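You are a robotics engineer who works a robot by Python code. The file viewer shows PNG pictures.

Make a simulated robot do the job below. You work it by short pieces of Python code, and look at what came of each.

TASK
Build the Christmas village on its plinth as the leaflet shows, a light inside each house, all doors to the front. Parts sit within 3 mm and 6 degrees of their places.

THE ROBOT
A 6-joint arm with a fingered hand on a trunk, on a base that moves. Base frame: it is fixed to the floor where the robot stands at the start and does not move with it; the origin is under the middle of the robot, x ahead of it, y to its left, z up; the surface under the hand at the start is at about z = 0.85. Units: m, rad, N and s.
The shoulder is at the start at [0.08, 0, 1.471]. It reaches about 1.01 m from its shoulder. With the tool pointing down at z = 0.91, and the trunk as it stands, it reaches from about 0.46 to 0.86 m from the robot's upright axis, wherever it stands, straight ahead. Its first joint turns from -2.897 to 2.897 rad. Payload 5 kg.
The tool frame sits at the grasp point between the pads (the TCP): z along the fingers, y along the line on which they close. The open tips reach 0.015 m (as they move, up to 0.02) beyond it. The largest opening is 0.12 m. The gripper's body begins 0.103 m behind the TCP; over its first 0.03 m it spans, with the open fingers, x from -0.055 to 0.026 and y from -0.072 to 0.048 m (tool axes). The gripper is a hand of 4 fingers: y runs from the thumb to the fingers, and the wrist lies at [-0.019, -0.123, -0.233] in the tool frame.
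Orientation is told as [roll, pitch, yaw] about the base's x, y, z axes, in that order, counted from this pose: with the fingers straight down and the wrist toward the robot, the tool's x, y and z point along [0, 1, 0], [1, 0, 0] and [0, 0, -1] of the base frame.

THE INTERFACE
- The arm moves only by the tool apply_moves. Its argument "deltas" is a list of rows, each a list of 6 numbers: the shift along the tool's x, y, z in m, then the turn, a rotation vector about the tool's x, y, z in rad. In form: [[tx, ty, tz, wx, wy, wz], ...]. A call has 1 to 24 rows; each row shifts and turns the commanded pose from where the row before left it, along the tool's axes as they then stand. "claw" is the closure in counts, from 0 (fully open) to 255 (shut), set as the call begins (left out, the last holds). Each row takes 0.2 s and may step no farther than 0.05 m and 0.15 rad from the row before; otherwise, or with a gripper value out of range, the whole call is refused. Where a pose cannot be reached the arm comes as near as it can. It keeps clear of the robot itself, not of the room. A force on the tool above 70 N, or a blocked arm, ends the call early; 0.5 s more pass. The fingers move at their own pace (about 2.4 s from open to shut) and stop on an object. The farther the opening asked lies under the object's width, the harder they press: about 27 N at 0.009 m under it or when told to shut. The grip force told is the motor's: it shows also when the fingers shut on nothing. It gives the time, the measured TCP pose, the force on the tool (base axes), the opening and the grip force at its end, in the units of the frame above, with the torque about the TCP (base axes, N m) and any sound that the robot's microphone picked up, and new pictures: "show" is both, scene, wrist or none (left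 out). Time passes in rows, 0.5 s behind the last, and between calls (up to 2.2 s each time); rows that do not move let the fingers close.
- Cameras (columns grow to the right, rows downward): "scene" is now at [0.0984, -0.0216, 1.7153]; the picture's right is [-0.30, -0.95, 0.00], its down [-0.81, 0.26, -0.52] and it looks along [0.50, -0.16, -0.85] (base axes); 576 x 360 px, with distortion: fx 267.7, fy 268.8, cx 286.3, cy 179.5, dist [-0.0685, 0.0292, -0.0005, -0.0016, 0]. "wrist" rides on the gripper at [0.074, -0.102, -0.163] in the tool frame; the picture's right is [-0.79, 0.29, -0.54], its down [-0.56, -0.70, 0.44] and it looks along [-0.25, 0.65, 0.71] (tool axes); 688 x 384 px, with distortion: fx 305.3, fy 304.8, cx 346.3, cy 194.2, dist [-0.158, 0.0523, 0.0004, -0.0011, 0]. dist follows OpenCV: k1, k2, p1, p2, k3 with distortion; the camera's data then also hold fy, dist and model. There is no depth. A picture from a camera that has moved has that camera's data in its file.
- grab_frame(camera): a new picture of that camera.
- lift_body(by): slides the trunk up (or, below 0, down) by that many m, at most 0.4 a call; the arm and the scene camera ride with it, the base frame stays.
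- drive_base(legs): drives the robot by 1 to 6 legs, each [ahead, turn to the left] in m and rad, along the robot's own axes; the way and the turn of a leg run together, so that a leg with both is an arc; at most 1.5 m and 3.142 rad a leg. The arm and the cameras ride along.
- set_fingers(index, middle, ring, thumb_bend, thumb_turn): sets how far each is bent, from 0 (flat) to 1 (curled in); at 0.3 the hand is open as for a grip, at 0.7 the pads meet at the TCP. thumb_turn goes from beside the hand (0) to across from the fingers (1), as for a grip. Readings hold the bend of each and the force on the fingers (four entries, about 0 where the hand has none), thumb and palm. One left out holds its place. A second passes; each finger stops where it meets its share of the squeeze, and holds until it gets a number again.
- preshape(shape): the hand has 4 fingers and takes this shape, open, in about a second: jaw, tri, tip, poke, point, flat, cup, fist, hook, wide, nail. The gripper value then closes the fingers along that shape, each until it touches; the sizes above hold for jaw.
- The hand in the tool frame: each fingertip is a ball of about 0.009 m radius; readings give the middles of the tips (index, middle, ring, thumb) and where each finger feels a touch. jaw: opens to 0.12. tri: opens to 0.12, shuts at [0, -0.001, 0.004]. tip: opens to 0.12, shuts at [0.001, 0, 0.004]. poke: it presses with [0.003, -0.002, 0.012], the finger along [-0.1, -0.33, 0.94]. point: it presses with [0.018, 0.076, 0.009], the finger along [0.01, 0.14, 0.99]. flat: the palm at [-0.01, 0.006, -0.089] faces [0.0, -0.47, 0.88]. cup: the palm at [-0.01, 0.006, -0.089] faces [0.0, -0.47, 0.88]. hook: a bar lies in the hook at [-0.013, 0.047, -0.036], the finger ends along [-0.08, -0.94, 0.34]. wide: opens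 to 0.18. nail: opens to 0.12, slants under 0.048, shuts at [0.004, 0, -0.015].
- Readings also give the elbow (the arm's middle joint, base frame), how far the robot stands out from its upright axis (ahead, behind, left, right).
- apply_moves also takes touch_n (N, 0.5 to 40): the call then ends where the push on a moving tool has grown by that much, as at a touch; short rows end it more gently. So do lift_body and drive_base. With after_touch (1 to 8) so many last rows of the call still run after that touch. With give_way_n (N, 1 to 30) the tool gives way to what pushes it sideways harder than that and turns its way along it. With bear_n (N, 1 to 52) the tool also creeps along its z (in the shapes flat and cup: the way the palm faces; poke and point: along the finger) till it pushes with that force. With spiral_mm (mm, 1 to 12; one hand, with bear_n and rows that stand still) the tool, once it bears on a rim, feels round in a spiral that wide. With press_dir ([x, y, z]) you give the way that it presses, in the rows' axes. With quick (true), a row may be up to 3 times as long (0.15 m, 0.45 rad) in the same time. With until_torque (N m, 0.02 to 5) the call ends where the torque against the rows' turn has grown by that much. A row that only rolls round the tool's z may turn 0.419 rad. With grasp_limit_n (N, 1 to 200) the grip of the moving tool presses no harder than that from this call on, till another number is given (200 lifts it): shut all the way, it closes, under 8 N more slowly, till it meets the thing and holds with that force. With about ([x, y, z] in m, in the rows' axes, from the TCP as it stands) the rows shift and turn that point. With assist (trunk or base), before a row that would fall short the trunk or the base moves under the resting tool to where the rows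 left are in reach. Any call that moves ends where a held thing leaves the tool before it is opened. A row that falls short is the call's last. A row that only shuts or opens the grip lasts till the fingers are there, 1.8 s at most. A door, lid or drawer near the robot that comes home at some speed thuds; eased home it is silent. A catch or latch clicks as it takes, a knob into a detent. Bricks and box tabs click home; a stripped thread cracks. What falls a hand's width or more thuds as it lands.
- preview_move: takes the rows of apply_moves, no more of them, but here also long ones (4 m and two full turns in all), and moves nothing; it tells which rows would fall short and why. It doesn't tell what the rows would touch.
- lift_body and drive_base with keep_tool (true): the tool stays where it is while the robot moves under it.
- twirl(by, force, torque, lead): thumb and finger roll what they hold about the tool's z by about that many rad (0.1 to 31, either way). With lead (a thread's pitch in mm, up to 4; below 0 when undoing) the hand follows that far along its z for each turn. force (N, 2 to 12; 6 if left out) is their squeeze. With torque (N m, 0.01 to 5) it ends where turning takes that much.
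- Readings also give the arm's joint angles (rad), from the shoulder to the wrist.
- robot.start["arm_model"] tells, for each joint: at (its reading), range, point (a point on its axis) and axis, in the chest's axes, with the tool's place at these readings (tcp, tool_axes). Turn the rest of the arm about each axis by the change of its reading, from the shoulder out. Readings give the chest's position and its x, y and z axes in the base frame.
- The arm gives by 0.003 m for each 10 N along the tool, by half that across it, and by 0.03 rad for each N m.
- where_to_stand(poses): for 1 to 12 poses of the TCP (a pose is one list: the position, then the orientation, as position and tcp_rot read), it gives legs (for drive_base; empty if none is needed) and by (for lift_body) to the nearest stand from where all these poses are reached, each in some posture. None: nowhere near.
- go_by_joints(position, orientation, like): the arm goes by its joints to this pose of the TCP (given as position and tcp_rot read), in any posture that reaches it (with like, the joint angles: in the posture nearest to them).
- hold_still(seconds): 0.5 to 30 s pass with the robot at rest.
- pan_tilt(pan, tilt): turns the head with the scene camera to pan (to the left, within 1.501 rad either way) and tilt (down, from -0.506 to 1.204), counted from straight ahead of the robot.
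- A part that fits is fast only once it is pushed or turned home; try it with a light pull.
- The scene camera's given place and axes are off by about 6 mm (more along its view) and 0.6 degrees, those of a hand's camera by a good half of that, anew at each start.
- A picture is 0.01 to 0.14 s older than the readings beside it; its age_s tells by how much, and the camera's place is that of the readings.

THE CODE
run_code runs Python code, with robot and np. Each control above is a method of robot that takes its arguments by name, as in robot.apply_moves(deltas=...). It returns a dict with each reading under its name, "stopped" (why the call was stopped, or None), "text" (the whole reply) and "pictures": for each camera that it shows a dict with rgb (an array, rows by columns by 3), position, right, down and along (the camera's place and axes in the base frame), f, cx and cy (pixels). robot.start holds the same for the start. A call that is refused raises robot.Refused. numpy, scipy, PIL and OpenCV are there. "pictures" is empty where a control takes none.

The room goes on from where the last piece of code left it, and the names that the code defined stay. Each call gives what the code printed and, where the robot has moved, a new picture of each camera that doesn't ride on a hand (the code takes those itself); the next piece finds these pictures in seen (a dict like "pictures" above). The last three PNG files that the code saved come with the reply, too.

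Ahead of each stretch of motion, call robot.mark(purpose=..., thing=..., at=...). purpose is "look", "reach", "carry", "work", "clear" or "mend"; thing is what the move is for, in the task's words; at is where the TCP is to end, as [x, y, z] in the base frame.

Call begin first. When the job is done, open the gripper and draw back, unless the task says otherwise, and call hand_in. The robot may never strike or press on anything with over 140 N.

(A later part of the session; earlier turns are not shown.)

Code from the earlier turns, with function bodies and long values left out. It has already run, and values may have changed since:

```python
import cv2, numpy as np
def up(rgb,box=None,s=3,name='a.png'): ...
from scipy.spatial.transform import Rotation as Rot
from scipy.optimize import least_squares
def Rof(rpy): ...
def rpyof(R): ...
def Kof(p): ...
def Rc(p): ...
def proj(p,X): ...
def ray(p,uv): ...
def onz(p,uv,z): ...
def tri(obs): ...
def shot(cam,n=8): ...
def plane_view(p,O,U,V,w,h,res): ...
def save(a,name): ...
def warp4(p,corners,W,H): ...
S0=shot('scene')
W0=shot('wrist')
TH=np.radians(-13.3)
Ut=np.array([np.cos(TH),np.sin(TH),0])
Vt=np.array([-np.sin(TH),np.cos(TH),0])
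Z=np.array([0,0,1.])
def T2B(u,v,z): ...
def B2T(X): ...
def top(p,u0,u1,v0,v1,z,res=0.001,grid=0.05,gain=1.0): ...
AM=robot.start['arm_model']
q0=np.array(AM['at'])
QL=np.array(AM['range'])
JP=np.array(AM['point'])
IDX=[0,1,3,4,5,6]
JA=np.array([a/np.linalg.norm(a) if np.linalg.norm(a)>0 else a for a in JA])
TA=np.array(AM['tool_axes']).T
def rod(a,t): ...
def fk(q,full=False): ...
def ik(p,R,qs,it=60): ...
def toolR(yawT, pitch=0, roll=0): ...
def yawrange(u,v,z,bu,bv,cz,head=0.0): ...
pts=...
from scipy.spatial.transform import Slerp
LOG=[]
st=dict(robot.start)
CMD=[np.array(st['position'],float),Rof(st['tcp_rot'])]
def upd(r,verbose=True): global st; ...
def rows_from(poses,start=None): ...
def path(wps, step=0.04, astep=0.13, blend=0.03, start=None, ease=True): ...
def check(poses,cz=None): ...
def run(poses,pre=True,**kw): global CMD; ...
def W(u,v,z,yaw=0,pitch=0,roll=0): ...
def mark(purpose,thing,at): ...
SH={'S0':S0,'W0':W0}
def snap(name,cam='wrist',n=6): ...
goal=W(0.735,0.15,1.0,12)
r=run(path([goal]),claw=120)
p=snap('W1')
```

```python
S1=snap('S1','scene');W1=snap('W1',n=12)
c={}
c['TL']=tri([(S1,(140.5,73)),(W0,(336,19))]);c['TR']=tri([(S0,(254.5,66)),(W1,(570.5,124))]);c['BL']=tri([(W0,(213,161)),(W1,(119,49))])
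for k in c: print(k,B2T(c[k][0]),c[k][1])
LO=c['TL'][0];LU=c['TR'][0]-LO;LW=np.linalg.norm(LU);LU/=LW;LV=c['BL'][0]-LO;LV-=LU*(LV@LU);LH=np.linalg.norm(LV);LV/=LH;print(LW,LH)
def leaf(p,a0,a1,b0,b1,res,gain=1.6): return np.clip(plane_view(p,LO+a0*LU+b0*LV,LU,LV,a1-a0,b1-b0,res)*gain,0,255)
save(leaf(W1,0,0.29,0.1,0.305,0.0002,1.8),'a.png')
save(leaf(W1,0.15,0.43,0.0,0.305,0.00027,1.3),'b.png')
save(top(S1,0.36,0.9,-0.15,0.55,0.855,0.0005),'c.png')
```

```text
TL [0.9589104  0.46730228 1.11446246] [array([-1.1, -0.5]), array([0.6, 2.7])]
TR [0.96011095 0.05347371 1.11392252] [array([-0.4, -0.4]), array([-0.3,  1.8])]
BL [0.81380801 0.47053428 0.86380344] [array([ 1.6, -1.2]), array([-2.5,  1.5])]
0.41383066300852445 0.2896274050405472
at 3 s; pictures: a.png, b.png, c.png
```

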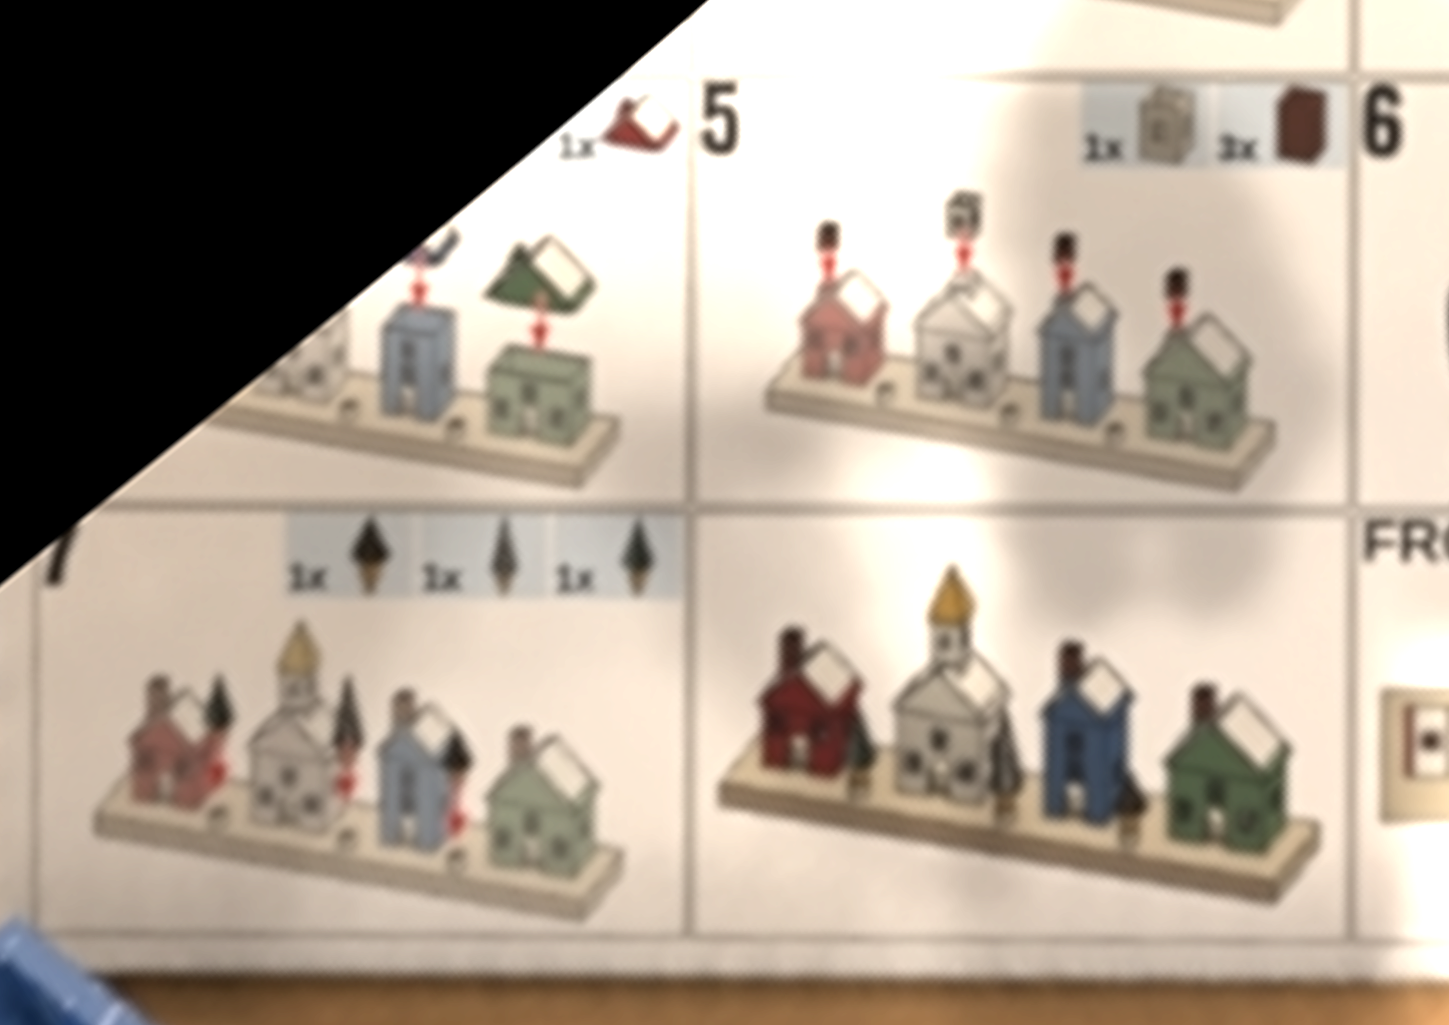

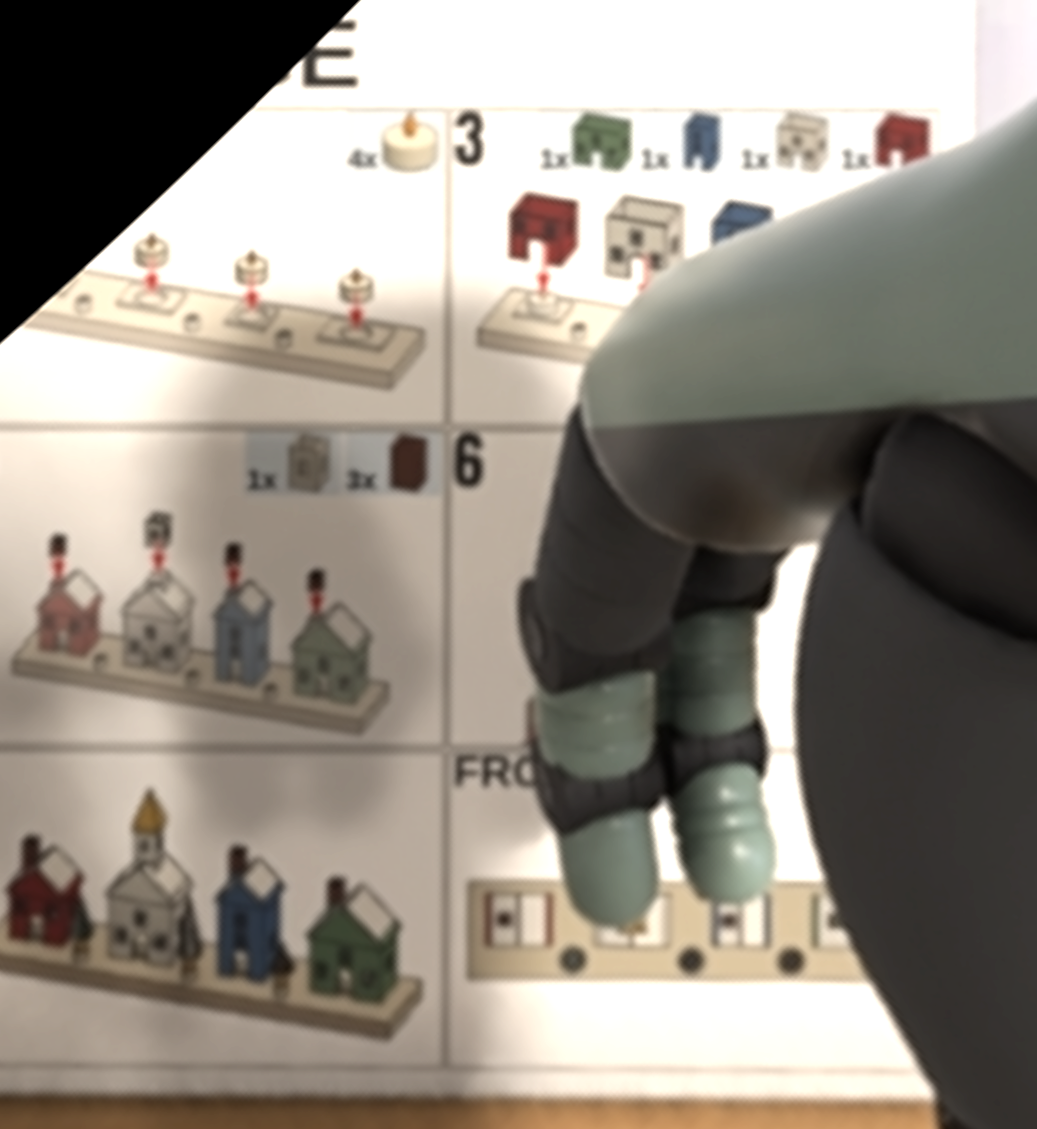

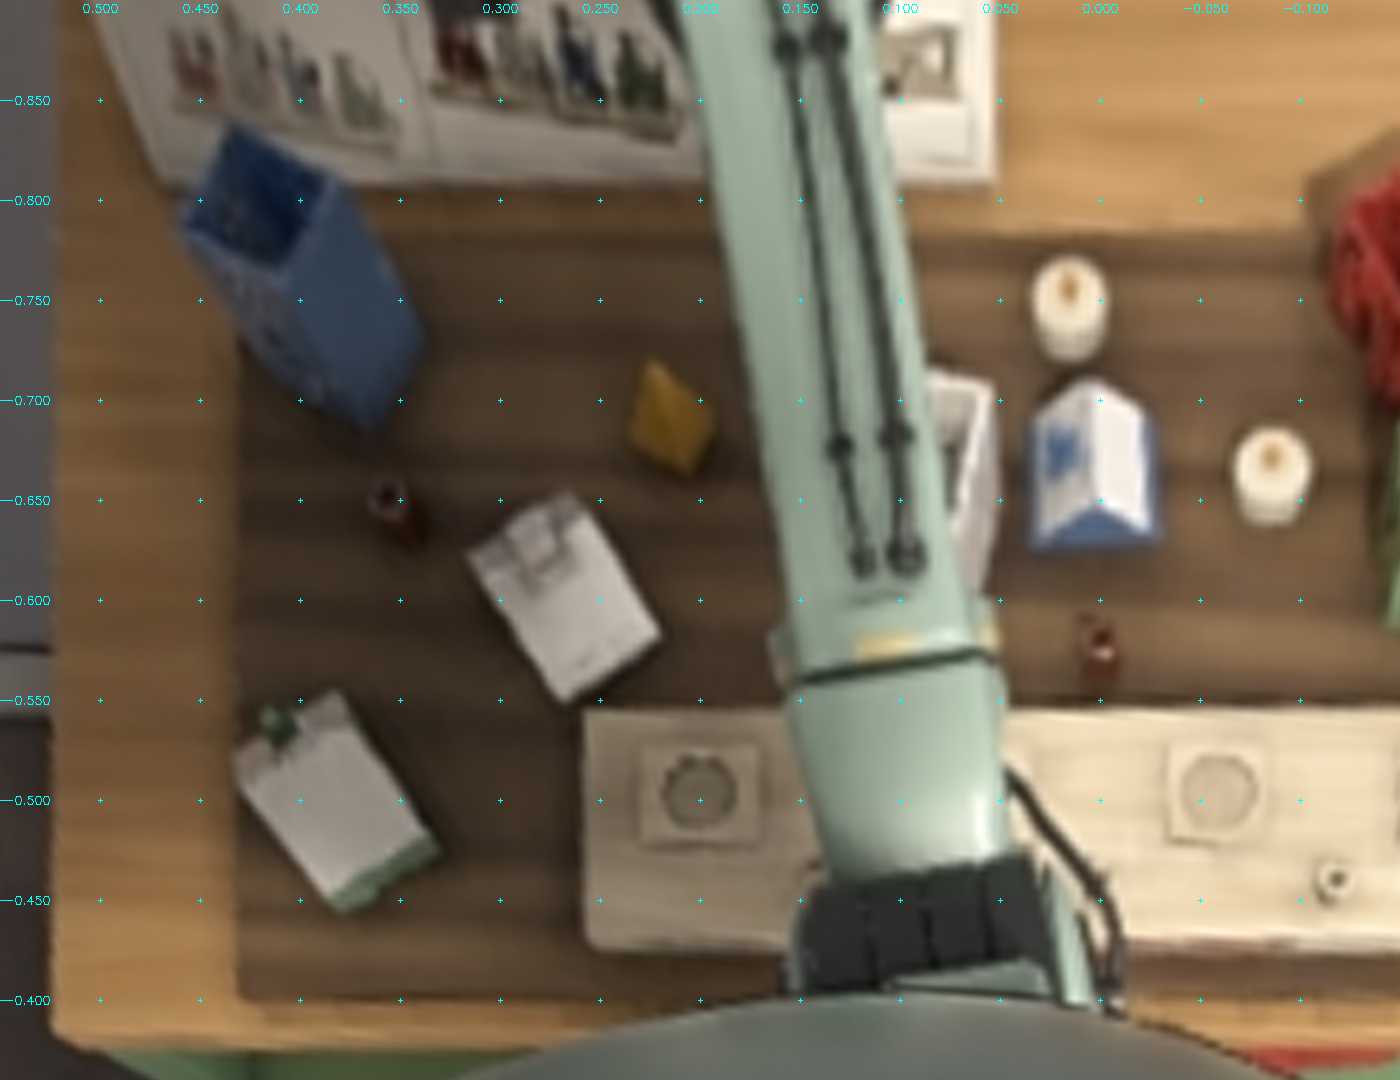

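```python
import time
def crop(p,c,hw,hh=None,s=6,gain=1.0,gamma=1.0,grid=10,marks=None,lines=None):
    hh=hh or hw;x0=int(round(c[0]-hw));y0=int(round(c[1]-hh));w=int(2*hw);h=int(2*hh)
    a,b=np.meshgrid((np.arange(w*s)+0.5)/s-0.5+x0,(np.arange(h*s)+0.5)/s-0.5+y0)
    im=cv2.remap(np.asarray(p['rgb'],np.float32),a.astype(np.float32),b.astype(np.float32),cv2.INTER_CUBIC)
    im=(np.clip(im*gain/255,0,1)**gamma*255).astype(np.uint8).copy()
    f=lambda uv:((np.asarray(uv)-[x0,y0]+0.5)*s-0.5)
    if grid:
        for x in range(-(-x0//grid)*grid,x0+w,grid):
            X=int(f((x,0))[0]);cv2.line(im,(X,0),(X,6),(0,255,255),1);cv2.putText(im,str(x),(X-12,18),0,0.38,(0,255,255),1)
        for y in range(-(-y0//grid)*grid,y0+h,grid):
            Y=int(f((0,y))[1]);cv2.line(im,(0,Y),(6,Y),(0,255,255),1);cv2.putText(im,str(y),(8,Y+4),0,0.38,(0,255,255),1)
            for x in range(-(-x0//grid)*grid,x0+w,grid): cv2.circle(im,(int(f((x,0))[0]),Y),1,(0,255,255),-1)
    for m in (marks if marks is not None else []):
        q=f(m);cv2.drawMarker(im,(int(round(q[0])),int(round(q[1]))),(255,0,255),0,9,1)
    for l in (lines or []):
        cv2.polylines(im,[np.round(np.clip(f(l),-5000,5000)*16).astype(np.int32)],False,(0,255,0),1,cv2.LINE_AA,4)
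    return im
def tile(ims,cols=2):
    h=max(i.shape[0] for i in ims);w=max(i.shape[1] for i in ims);rows=-(-len(ims)//cols)
    o=np.zeros((rows*h,cols*w,3),np.uint8)
    for k,i in enumerate(ims): o[(k//cols)*h:(k//cols)*h+i.shape[0],(k%cols)*w:(k%cols)*w+i.shape[1]]=i
    return o
a=leaf(W1,0.05,0.29,0.195,0.28,0.00016,1.0).astype(float)
bg=np.percentile(a.reshape(-1,3),60,axis=0);a=np.clip(a/bg*0.8,0,1)**0.6
g=a.mean(2,keepdims=True);save(np.clip(g+(a-g)*3,0,1)*255,'a.png')
save(tile([crop(W1,(369,360),40,s=7),crop(W0,(387,364),40,s=7),crop(S1,(380,197),40,s=7,gamma=0.8),crop(S1,(285,170),40,s=7)]),'b.png')
```

```text
at 3 s; pictures: a.png, b.png
```

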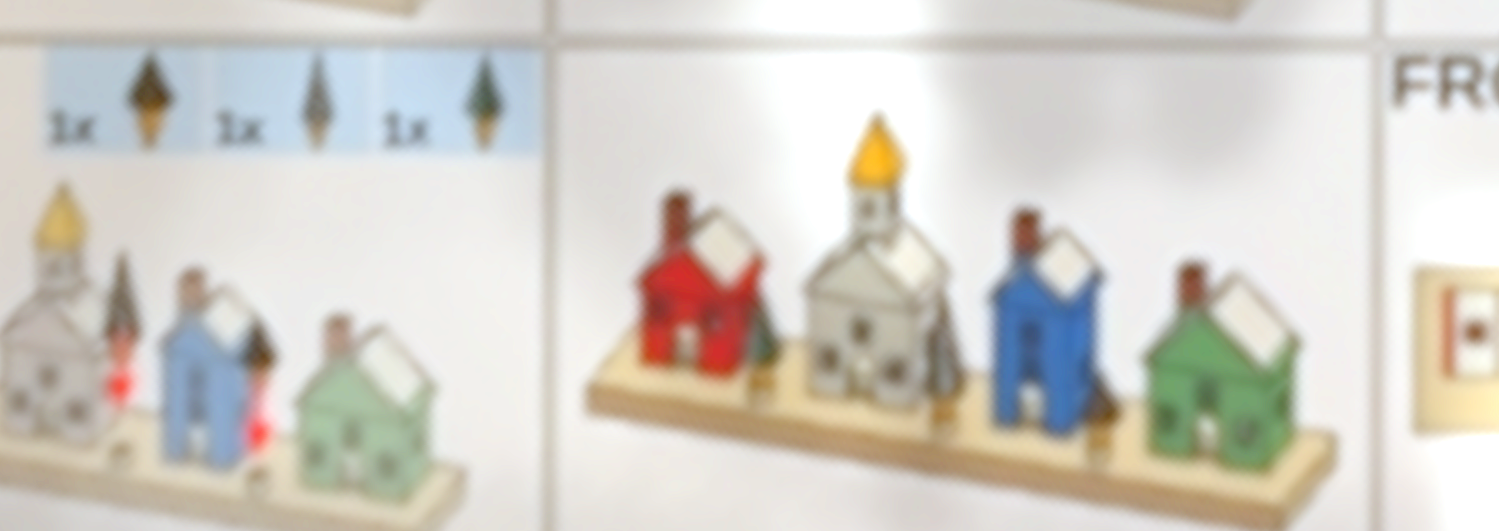

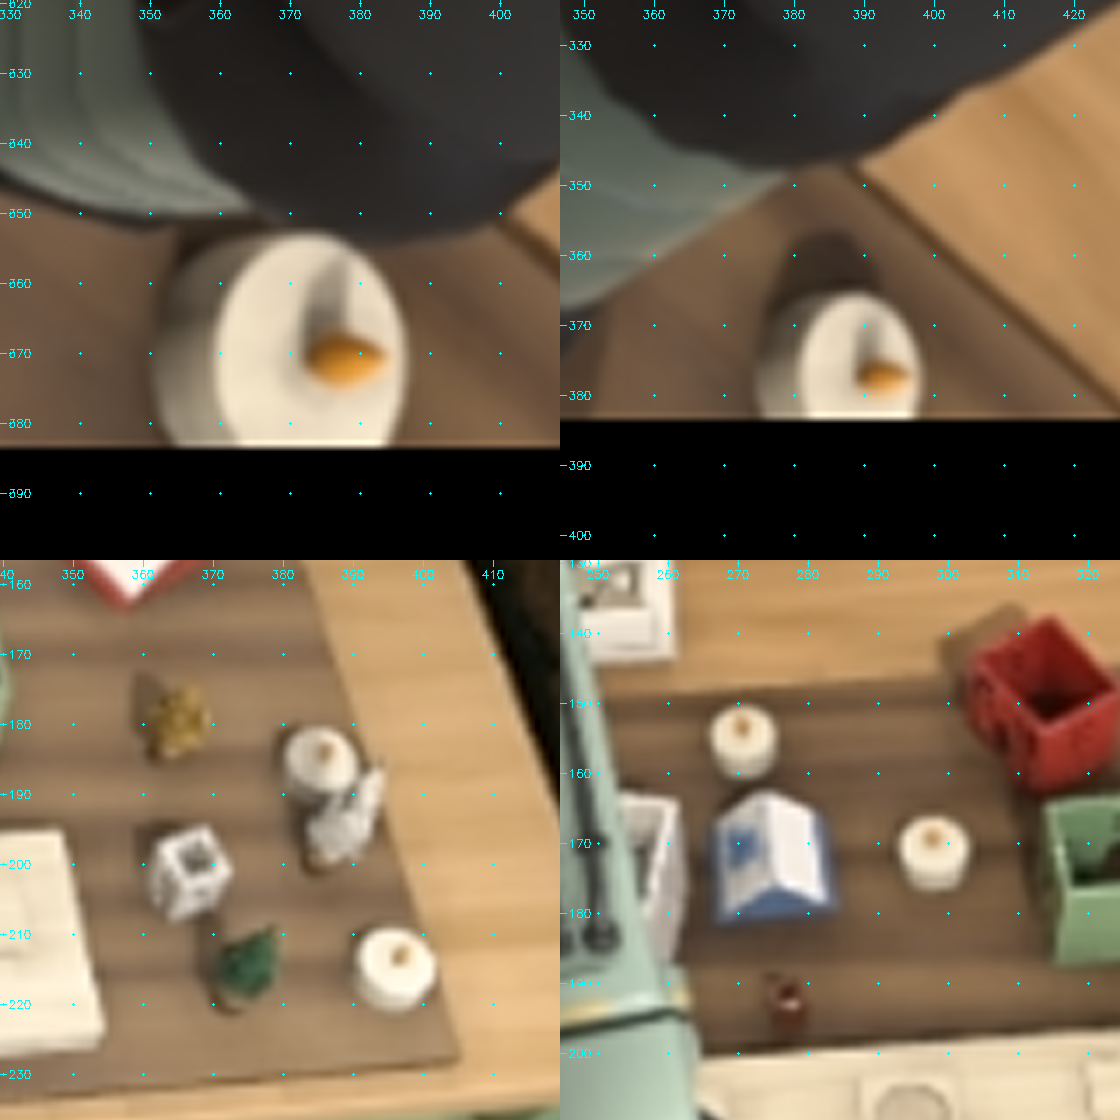

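```python
X,e=tri([(W1,(383.5,370.5)),(W0,(396,377.5)),(S1,(270.3,152))]);print('flame tip',B2T(X),e)
X,e=tri([(W1,(372.8,371.5)),(W0,(389.5,377.5)),(S1,(270.6,154.5))]);print('top centre',B2T(X),e)
for z in (0.868,0.872,0.876): print(z,B2T(onz(W1,(372.8,371.5),z)),B2T(onz(W0,(389.5,377.5),z)),B2T(onz(S1,(270.6,154.5),z)))
print('blue roof',B2T(onz(S1,[(266.5,181.5),(284,180)],0.853)),B2T(onz(S1,[(274.3,162.8),(275.5,174.5)],0.885)))
def tool2px(p,X):
    s=p['st'];return proj(p,np.array(s['position'])+np.asarray(X)@Rof(s['tcp_rot']).T)
def ballring(p,c,r):
    d=c-p['position'];d/=np.linalg.norm(d);a=np.cross(d,[0,0,1.]);a/=np.linalg.norm(a);b=np.cross(d,a);t=np.linspace(0,2*np.pi,40)[:,None]
    return proj(p,c+r*(np.cos(t)*a+np.sin(t)*b))
def tipsW(p): s=p['st'];return np.array(s['position'])+np.array(s['fingertips'])@Rof(s['tcp_rot']).T
save(tile([crop(p,c,55,s=6,gamma=0.7,lines=[ballring(p,t,0.009) for t in tipsW(p)[[0,1,3]]]) for p,c in [(W1,(360,205)),(W1,(335,320)),(W0,(380,190)),(W0,(320,350))]]),'a.png')
```

```text
flame tip [0.73557209 0.01532551 0.89216592] [array([-1.4,  0.4]), array([0.3, 0. ]), array([ 0.1, -0.2])]
top centre [0.73537917 0.0151853  0.8754853 ] [array([-0.5, -0.2]), array([0.1, 0.2]), array([ 0. , -0.1])]
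0.868 [[0.73859705 0.00961063 0.868     ]] [[0.73888102 0.01030446 0.868     ]] [[0.74060232 0.01546875 0.868     ]]
0.872 [[0.73698047 0.01219661 0.872     ]] [[0.73709467 0.01315162 0.872     ]] [[0.73758146 0.01540381 0.872     ]]
0.876 [[0.73536388 0.01478259 0.876     ]] [[0.73530832 0.01599878 0.876     ]] [[0.73456059 0.01533887 0.876     ]]
blue roof [[ 0.62696081  0.03671703  0.853     ]
 [ 0.62859487 -0.02946222  0.853     ]] [[0.68768648 0.00294507 0.885     ]
 [0.63497221 0.00124783 0.885     ]]
at 3 s; pictures: a.png
```

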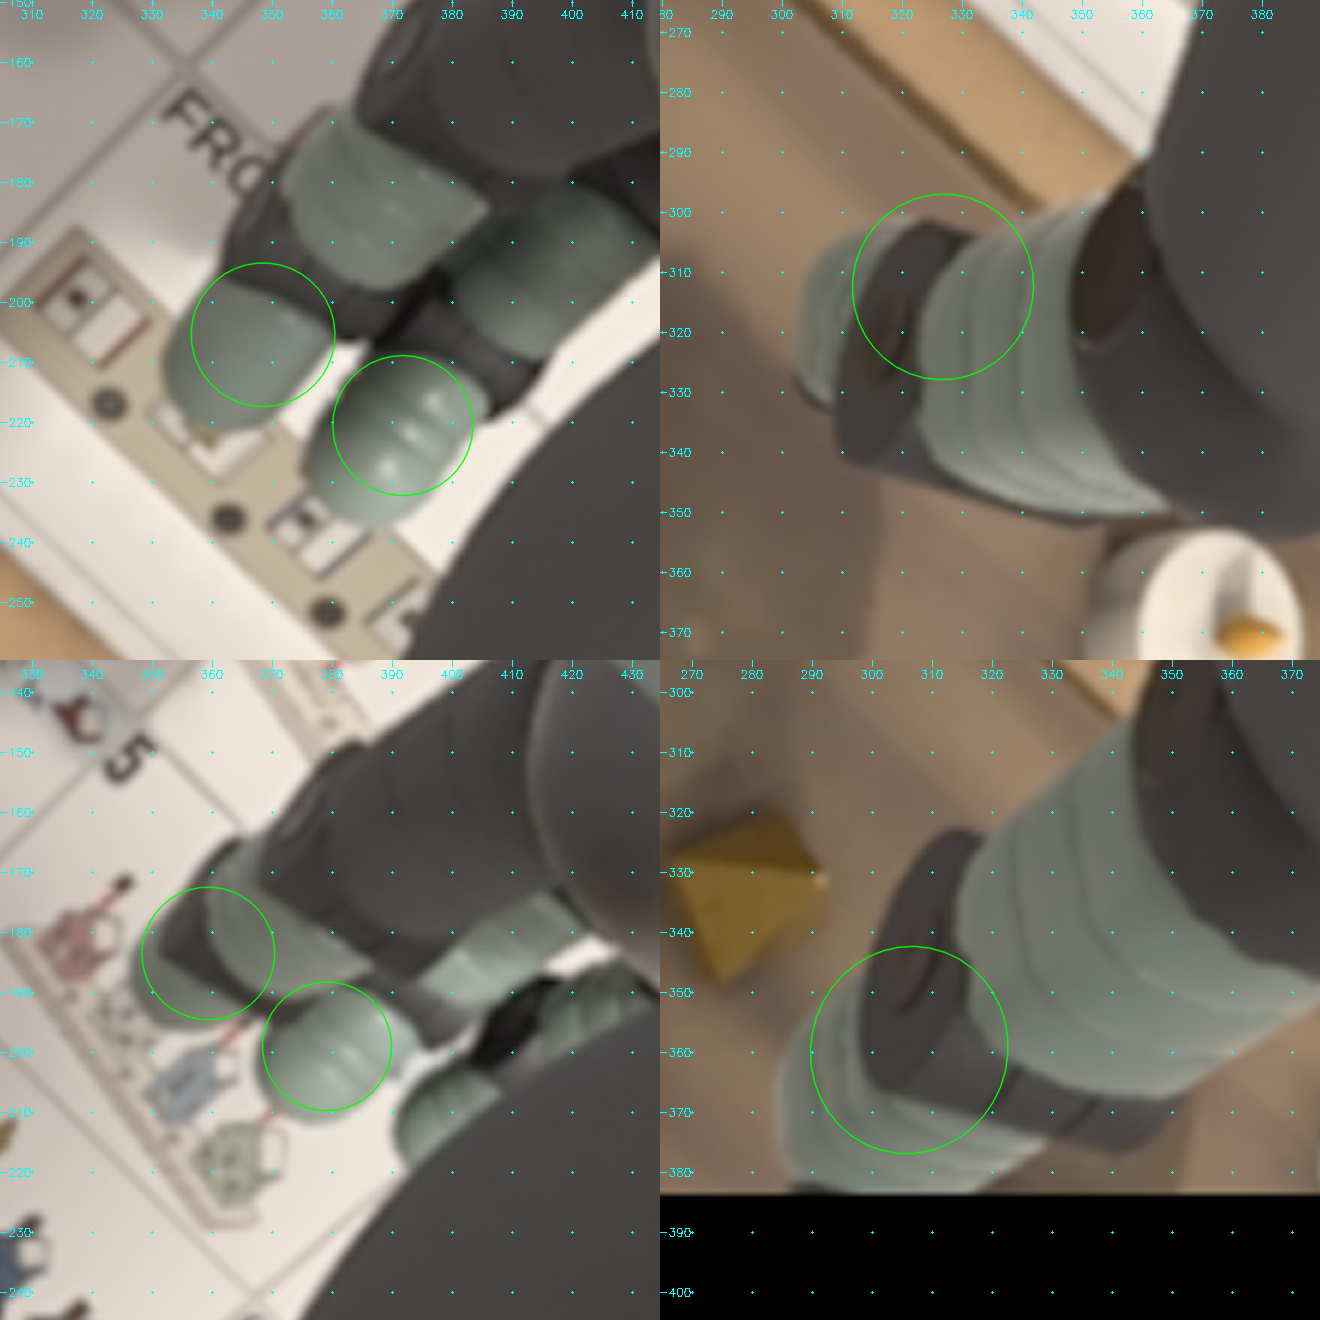

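```python
goal=W(0.7355,0.015,0.925,48)
ps=path([W(0.735,0.04,0.97,42),goal]);print(check(ps),check(ps+[W(0.7355,0.015,0.872,48)]))
mark('reach','first light',T2B(0.7355,0.015,0.872))
r=run(ps,claw=135)
p=snap('W2');up(p['rgb'],None,2,'a.png');S2=snap('S2','scene');save(crop(S2,(260,150),70,s=6),'b.png')
```

```text
(np.float64(0.0), np.float64(0.601), array([ 0.41,  0.58,  0.  ,  1.12,  0.55, -1.36, -1.04])) (np.float64(0.0001), np.float64(0.601), array([ 0.41,  0.59,  0.  ,  0.94,  0.58, -1.22, -1.13]))
t 4.7 T [0.7361 0.0151 0.9271] rpyT [ 0.17 -0.29 47.96] F [0.1, 0.3, 0.0] tq [0.02, 0.0, 0.01] gap 0.0546 grip 0.0 ff [0.0, 0.0, 0.0, 0.0, 0.1, 0.0] chest 1.4701 stopped: None {}
at 5 s; pictures: scene, a.png, b.png
```

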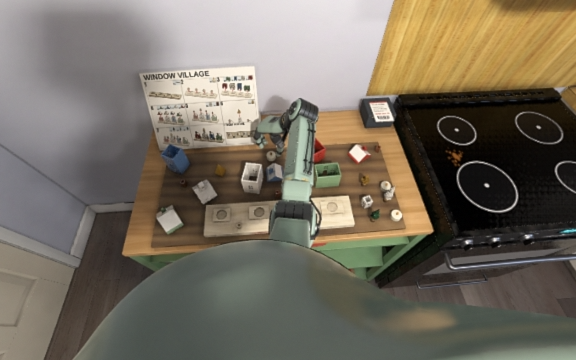

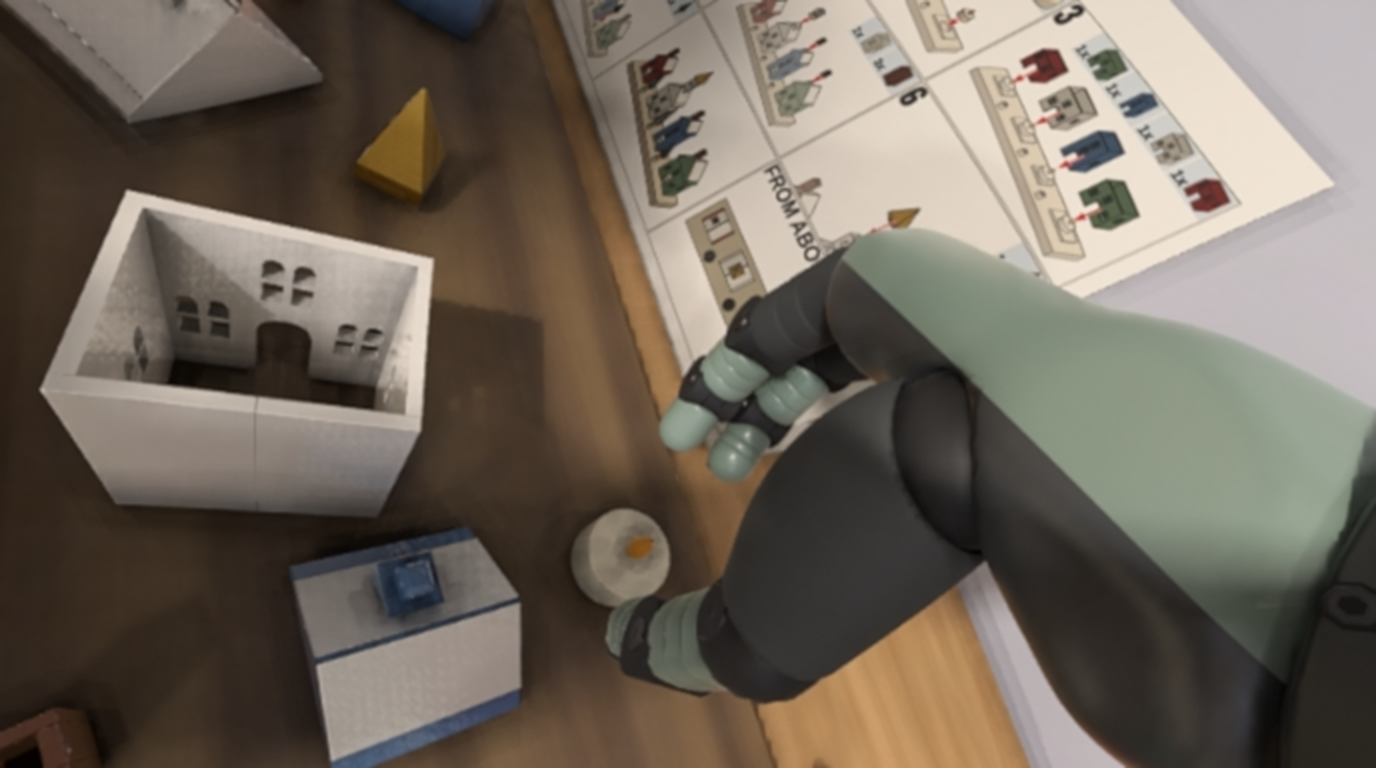

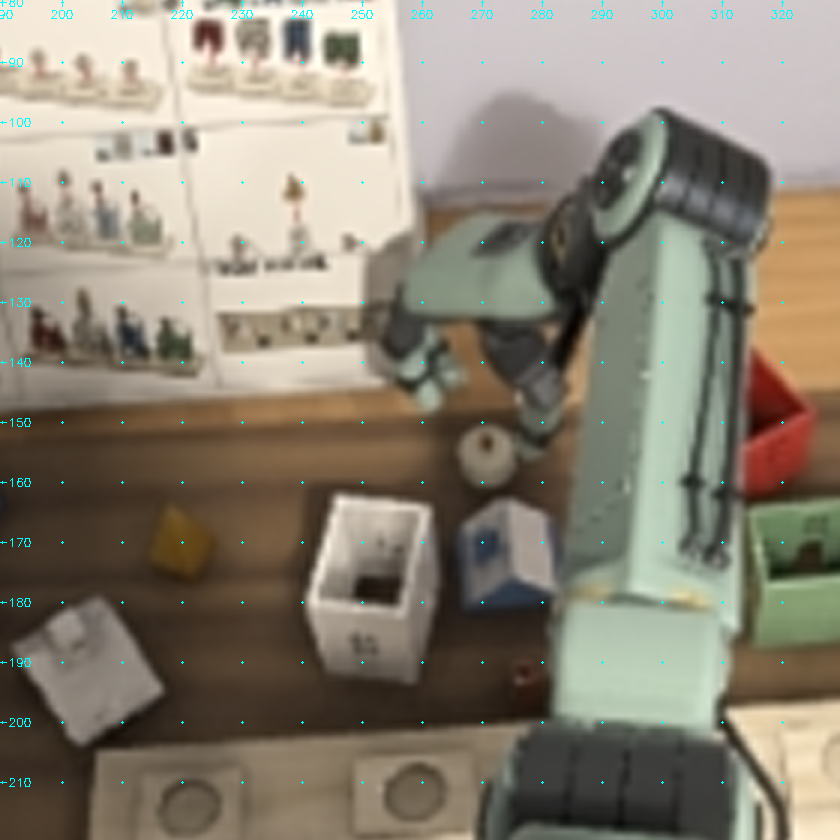

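```python
W2=SH['W2']
for p in (W0,W1,W2):
    s=p['st'];R=Rof(s['tcp_rot']);print(np.round(R.T@(p['position']-s['position']),4),np.round((Rc(p)@R).ravel(),4))
g=robot.grab_frame(camera='wrist');print(g['text'],g['taken'],g['pictures']['wrist']['position'],W2['position'])
def gray(a): return np.asarray(a,np.float32).mean(2)
def handmask(p):
    m=np.zeros(p['rgb'].shape[:2],np.uint8)
    cv2.fillPoly(m,[np.array([(688,195),(600,155),(520,135),(460,105),(425,112),(365,142),(335,175),(322,215),(345,245),(358,255),(350,285),(295,295),(278,345),(280,384),(688,384)])],1)
    return m>0
def matches_plane(views,O,U,V,w,h,res=0.0006,half=14,maxn=150,ref=0,masks=None):
    ims=[];val=[]
    a,b=np.meshgrid(np.arange(int(w/res))*res,np.arange(int(h/res))*res);X=O+a[...,None]*U+b[...,None]*V
    for p in views:
        uv=proj(p,X).astype(np.float32);H,Wd=p['rgb'].shape[:2]
        g=np.log(cv2.remap(gray(p['rgb']),uv[...,0],uv[...,1],cv2.INTER_CUBIC).clip(1)+10)
        ok=np.ones((H,Wd),np.float32);ok[:3]=0;ok[-3:]=0;ok[:,:3]=0;ok[:,-3:]=0
        if Wd>600: ok[handmask(p)]=0
        val.append(cv2.erode((cv2.remap(ok,uv[...,0],uv[...,1],cv2.INTER_NEAREST)>0).astype(np.uint8),np.ones((2*half+11,2*half+11))))
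        ims.append(cv2.GaussianBlur(g,(0,0),1.3)-cv2.GaussianBlur(g,(0,0),8))
    tracks=[];used=np.zeros(ims[0].shape,np.uint8);S=10
    for ref in range(len(views)):
        m=val[ref].copy();m[used>0]=0;B=half+S+1;m[:B]=0;m[-B:]=0;m[:,:B]=0;m[:,-B:]=0
        pts=cv2.goodFeaturesToTrack(ims[ref],maxn,0.03,14,mask=m,blockSize=9)
        if pts is None: continue
        for x,y in pts.reshape(-1,2).astype(int):
            T=ims[ref][y-half:y+half+1,x-half:x+half+1];tr={ref:proj(views[ref],O+x*res*U+y*res*V)}
            for k in range(len(views)):
                if k==ref or not val[k][y,x]: continue
                c=cv2.matchTemplate(ims[k][y-half-S:y+half+S+1,x-half-S:x+half+S+1],T,cv2.TM_CCOEFF_NORMED)
                j,i=np.unravel_index(c.argmax(),c.shape)
                if c.max()<0.85 or min(i,j)==0 or max(i,j)==2*S: continue
                P=c[j-1:j+2,i-1:i+2];gx=(P[1,2]-P[1,0])/2;gy=(P[2,1]-P[0,1])/2
                Hh=np.array([[P[1,2]-2*P[1,1]+P[1,0],(P[2,2]-P[2,0]-P[0,2]+P[0,0])/4],[0,P[2,1]-2*P[1,1]+P[0,1]]]);Hh[1,0]=Hh[0,1]
                d=-np.linalg.solve(Hh,[gx,gy])
                if np.abs(d).max()>1: continue
                tr[k]=proj(views[k],O+(x+i-S+d[0])*res*U+(y+j-S+d[1])*res*V)
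            if len(tr)>1: tracks.append(((x*res,y*res),tr));cv2.circle(used,(int(x),int(y)),12,1,-1)
    return tracks
LT=matches_plane([W0,W1,W2],LO,LU,LV,0.42,0.295)
print(len(LT),[sum(k in t[1] for t in LT) for k in range(3)],sum(len(t[1])==3 for t in LT))
err=[]
for ab,tr in LT:
    X,e=tri([([W0,W1,W2][k],uv) for k,uv in tr.items()]);err.append(np.abs(e).max())
print(np.percentile(err,[10,50,90]))
```

```text
[ 0.0741 -0.1033 -0.1641] [-0.79    0.2875 -0.5416 -0.5587 -0.7013  0.4427 -0.2526  0.6523  0.7146]
[ 0.0747 -0.1037 -0.1619] [-0.7904  0.2873 -0.541  -0.5578 -0.7026  0.4419 -0.2532  0.6511  0.7156]
[ 0.0754 -0.1026 -0.1645] [-0.7897  0.29   -0.5406 -0.5599 -0.701   0.4417 -0.2509  0.6515  0.716 ]
taken  [ 0.5921 -0.1518  1.0913] [ 0.5921 -0.1518  1.0913]
156 [90, 156, 77] 11
[0.3 0.5 0.8]
at 5 s; pictures: none, as the robot has not moved
```

```python
from scipy.spatial import ConvexHull
from scipy.ndimage import map_coordinates
def corrected(p,d,e=None):
    # d: mount error (camera axes: shift, turn); e: this view's own error
    q=dict(p);R=Rc(p);d=np.array(d,float)+(0 if e is None else e)
    q['position']=p['position']+R.T@d[:3];Rn=(R.T@Rot.from_rotvec(d[3:]).as_matrix()).T
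    q['right'],q['down'],q['along']=Rn;return q
def triN(obs):
    A=np.zeros((3,3));b=np.zeros(3)
    for o,d in obs: M=np.eye(3)-np.outer(d,d);A+=M;b+=M@o
    return np.linalg.solve(A,b)
def ba(names,tracks,sig=0.3):
    # tracks: list of {name:uv}
    n=len(names);ix={k:i for i,k in enumerate(names)}
    ob=[(j,ix[k],np.array(uv,float)) for j,t in enumerate(tracks) for k,uv in t.items()]
    J=np.array([o[0] for o in ob]);I=np.array([o[1] for o in ob])
    dc=np.array([Rc(SH[names[i]])@ray(SH[names[i]],uv)[0] for j,i,uv in ob])
    def res(x):
        cs=[corrected(SH[k],x[:6],x[6+6*i:12+6*i]) for i,k in enumerate(names)]
        O=np.array([c['position'] for c in cs])[I];Rr=np.array([Rc(c) for c in cs])[I]
        d=np.einsum('ni,nij->nj',dc,Rr);M=np.eye(3)-d[:,:,None]*d[:,None,:]
        A=np.zeros((len(tracks),3,3));b=np.zeros((len(tracks),3));np.add.at(A,J,M);np.add.at(b,J,np.einsum('nij,nj->ni',M,O))
        X=np.linalg.solve(A+1e-9*np.eye(3),b[...,None])[...,0];c=np.einsum('nij,nj->ni',Rr,X[J]-O)
        r=(c[:,:2]/c[:,2:]-dc[:,:2]/dc[:,2:]).ravel()*305/sig
        r=np.sign(r)*np.sqrt(4*np.log1p(r*r/4))
        res.X=X;res.r=r
        return np.r_[r,x[:3]/0.003,x[3:6]/0.005,(x[6:].reshape(-1,6)/([0.0006]*3+[0.0015]*3)).ravel()]
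    s=least_squares(res,np.zeros(6+6*n),x_scale=0.001);res(s.x)
    C=np.linalg.inv(s.jac.T@s.jac)
    print('mount',np.round(s.x[:6]*1000,2),'+-',np.round(np.sqrt(np.diag(C))[:6]*1000,2),'rms',np.sqrt(np.mean(res.r**2))*sig)
    return s.x[:6],{k:s.x[6+6*i:12+6*i] for i,k in enumerate(names)},res.X
TR=[{['W0','W1','W2'][k]:uv for k,uv in t[1].items()} for t in LT]
MD,VE,XX=ba(['W0','W1','W2'],TR)
print({k:np.round(v*1000,2) for k,v in VE.items()})
save(tile([crop(W0,(280,335),22,s=10,gamma=0.7,grid=5),crop(W1,(186,296),32,s=7,gamma=0.7,grid=5),crop(W2,(200,73),36,s=6,gamma=0.7,grid=5),crop(W2,(311,279),32,s=7,gamma=0.7,grid=5),crop(W2,(204,293),32,s=7,gamma=0.6,grid=5),crop(W2,(28,368),32,s=7,gamma=0.6,grid=5)],3),'a.png')
```

```text
mount [ 0.34 -1.68  1.32 -1.46  2.9  -4.82] +- [2.36 2.14 2.62 2.92 3.34 3.85] rms 0.03702561999756319
{'W0': array([ 0.12,  0.01, -0.01,  0.1 ,  0.63, -1.1 ]), 'W1': array([ 0.21, -0.15, -0.18,  0.05, -0.22,  0.54]), 'W2': array([-0.31,  0.07,  0.24, -0.28, -0.15,  0.12])}
at 5 s; pictures: a.png
```

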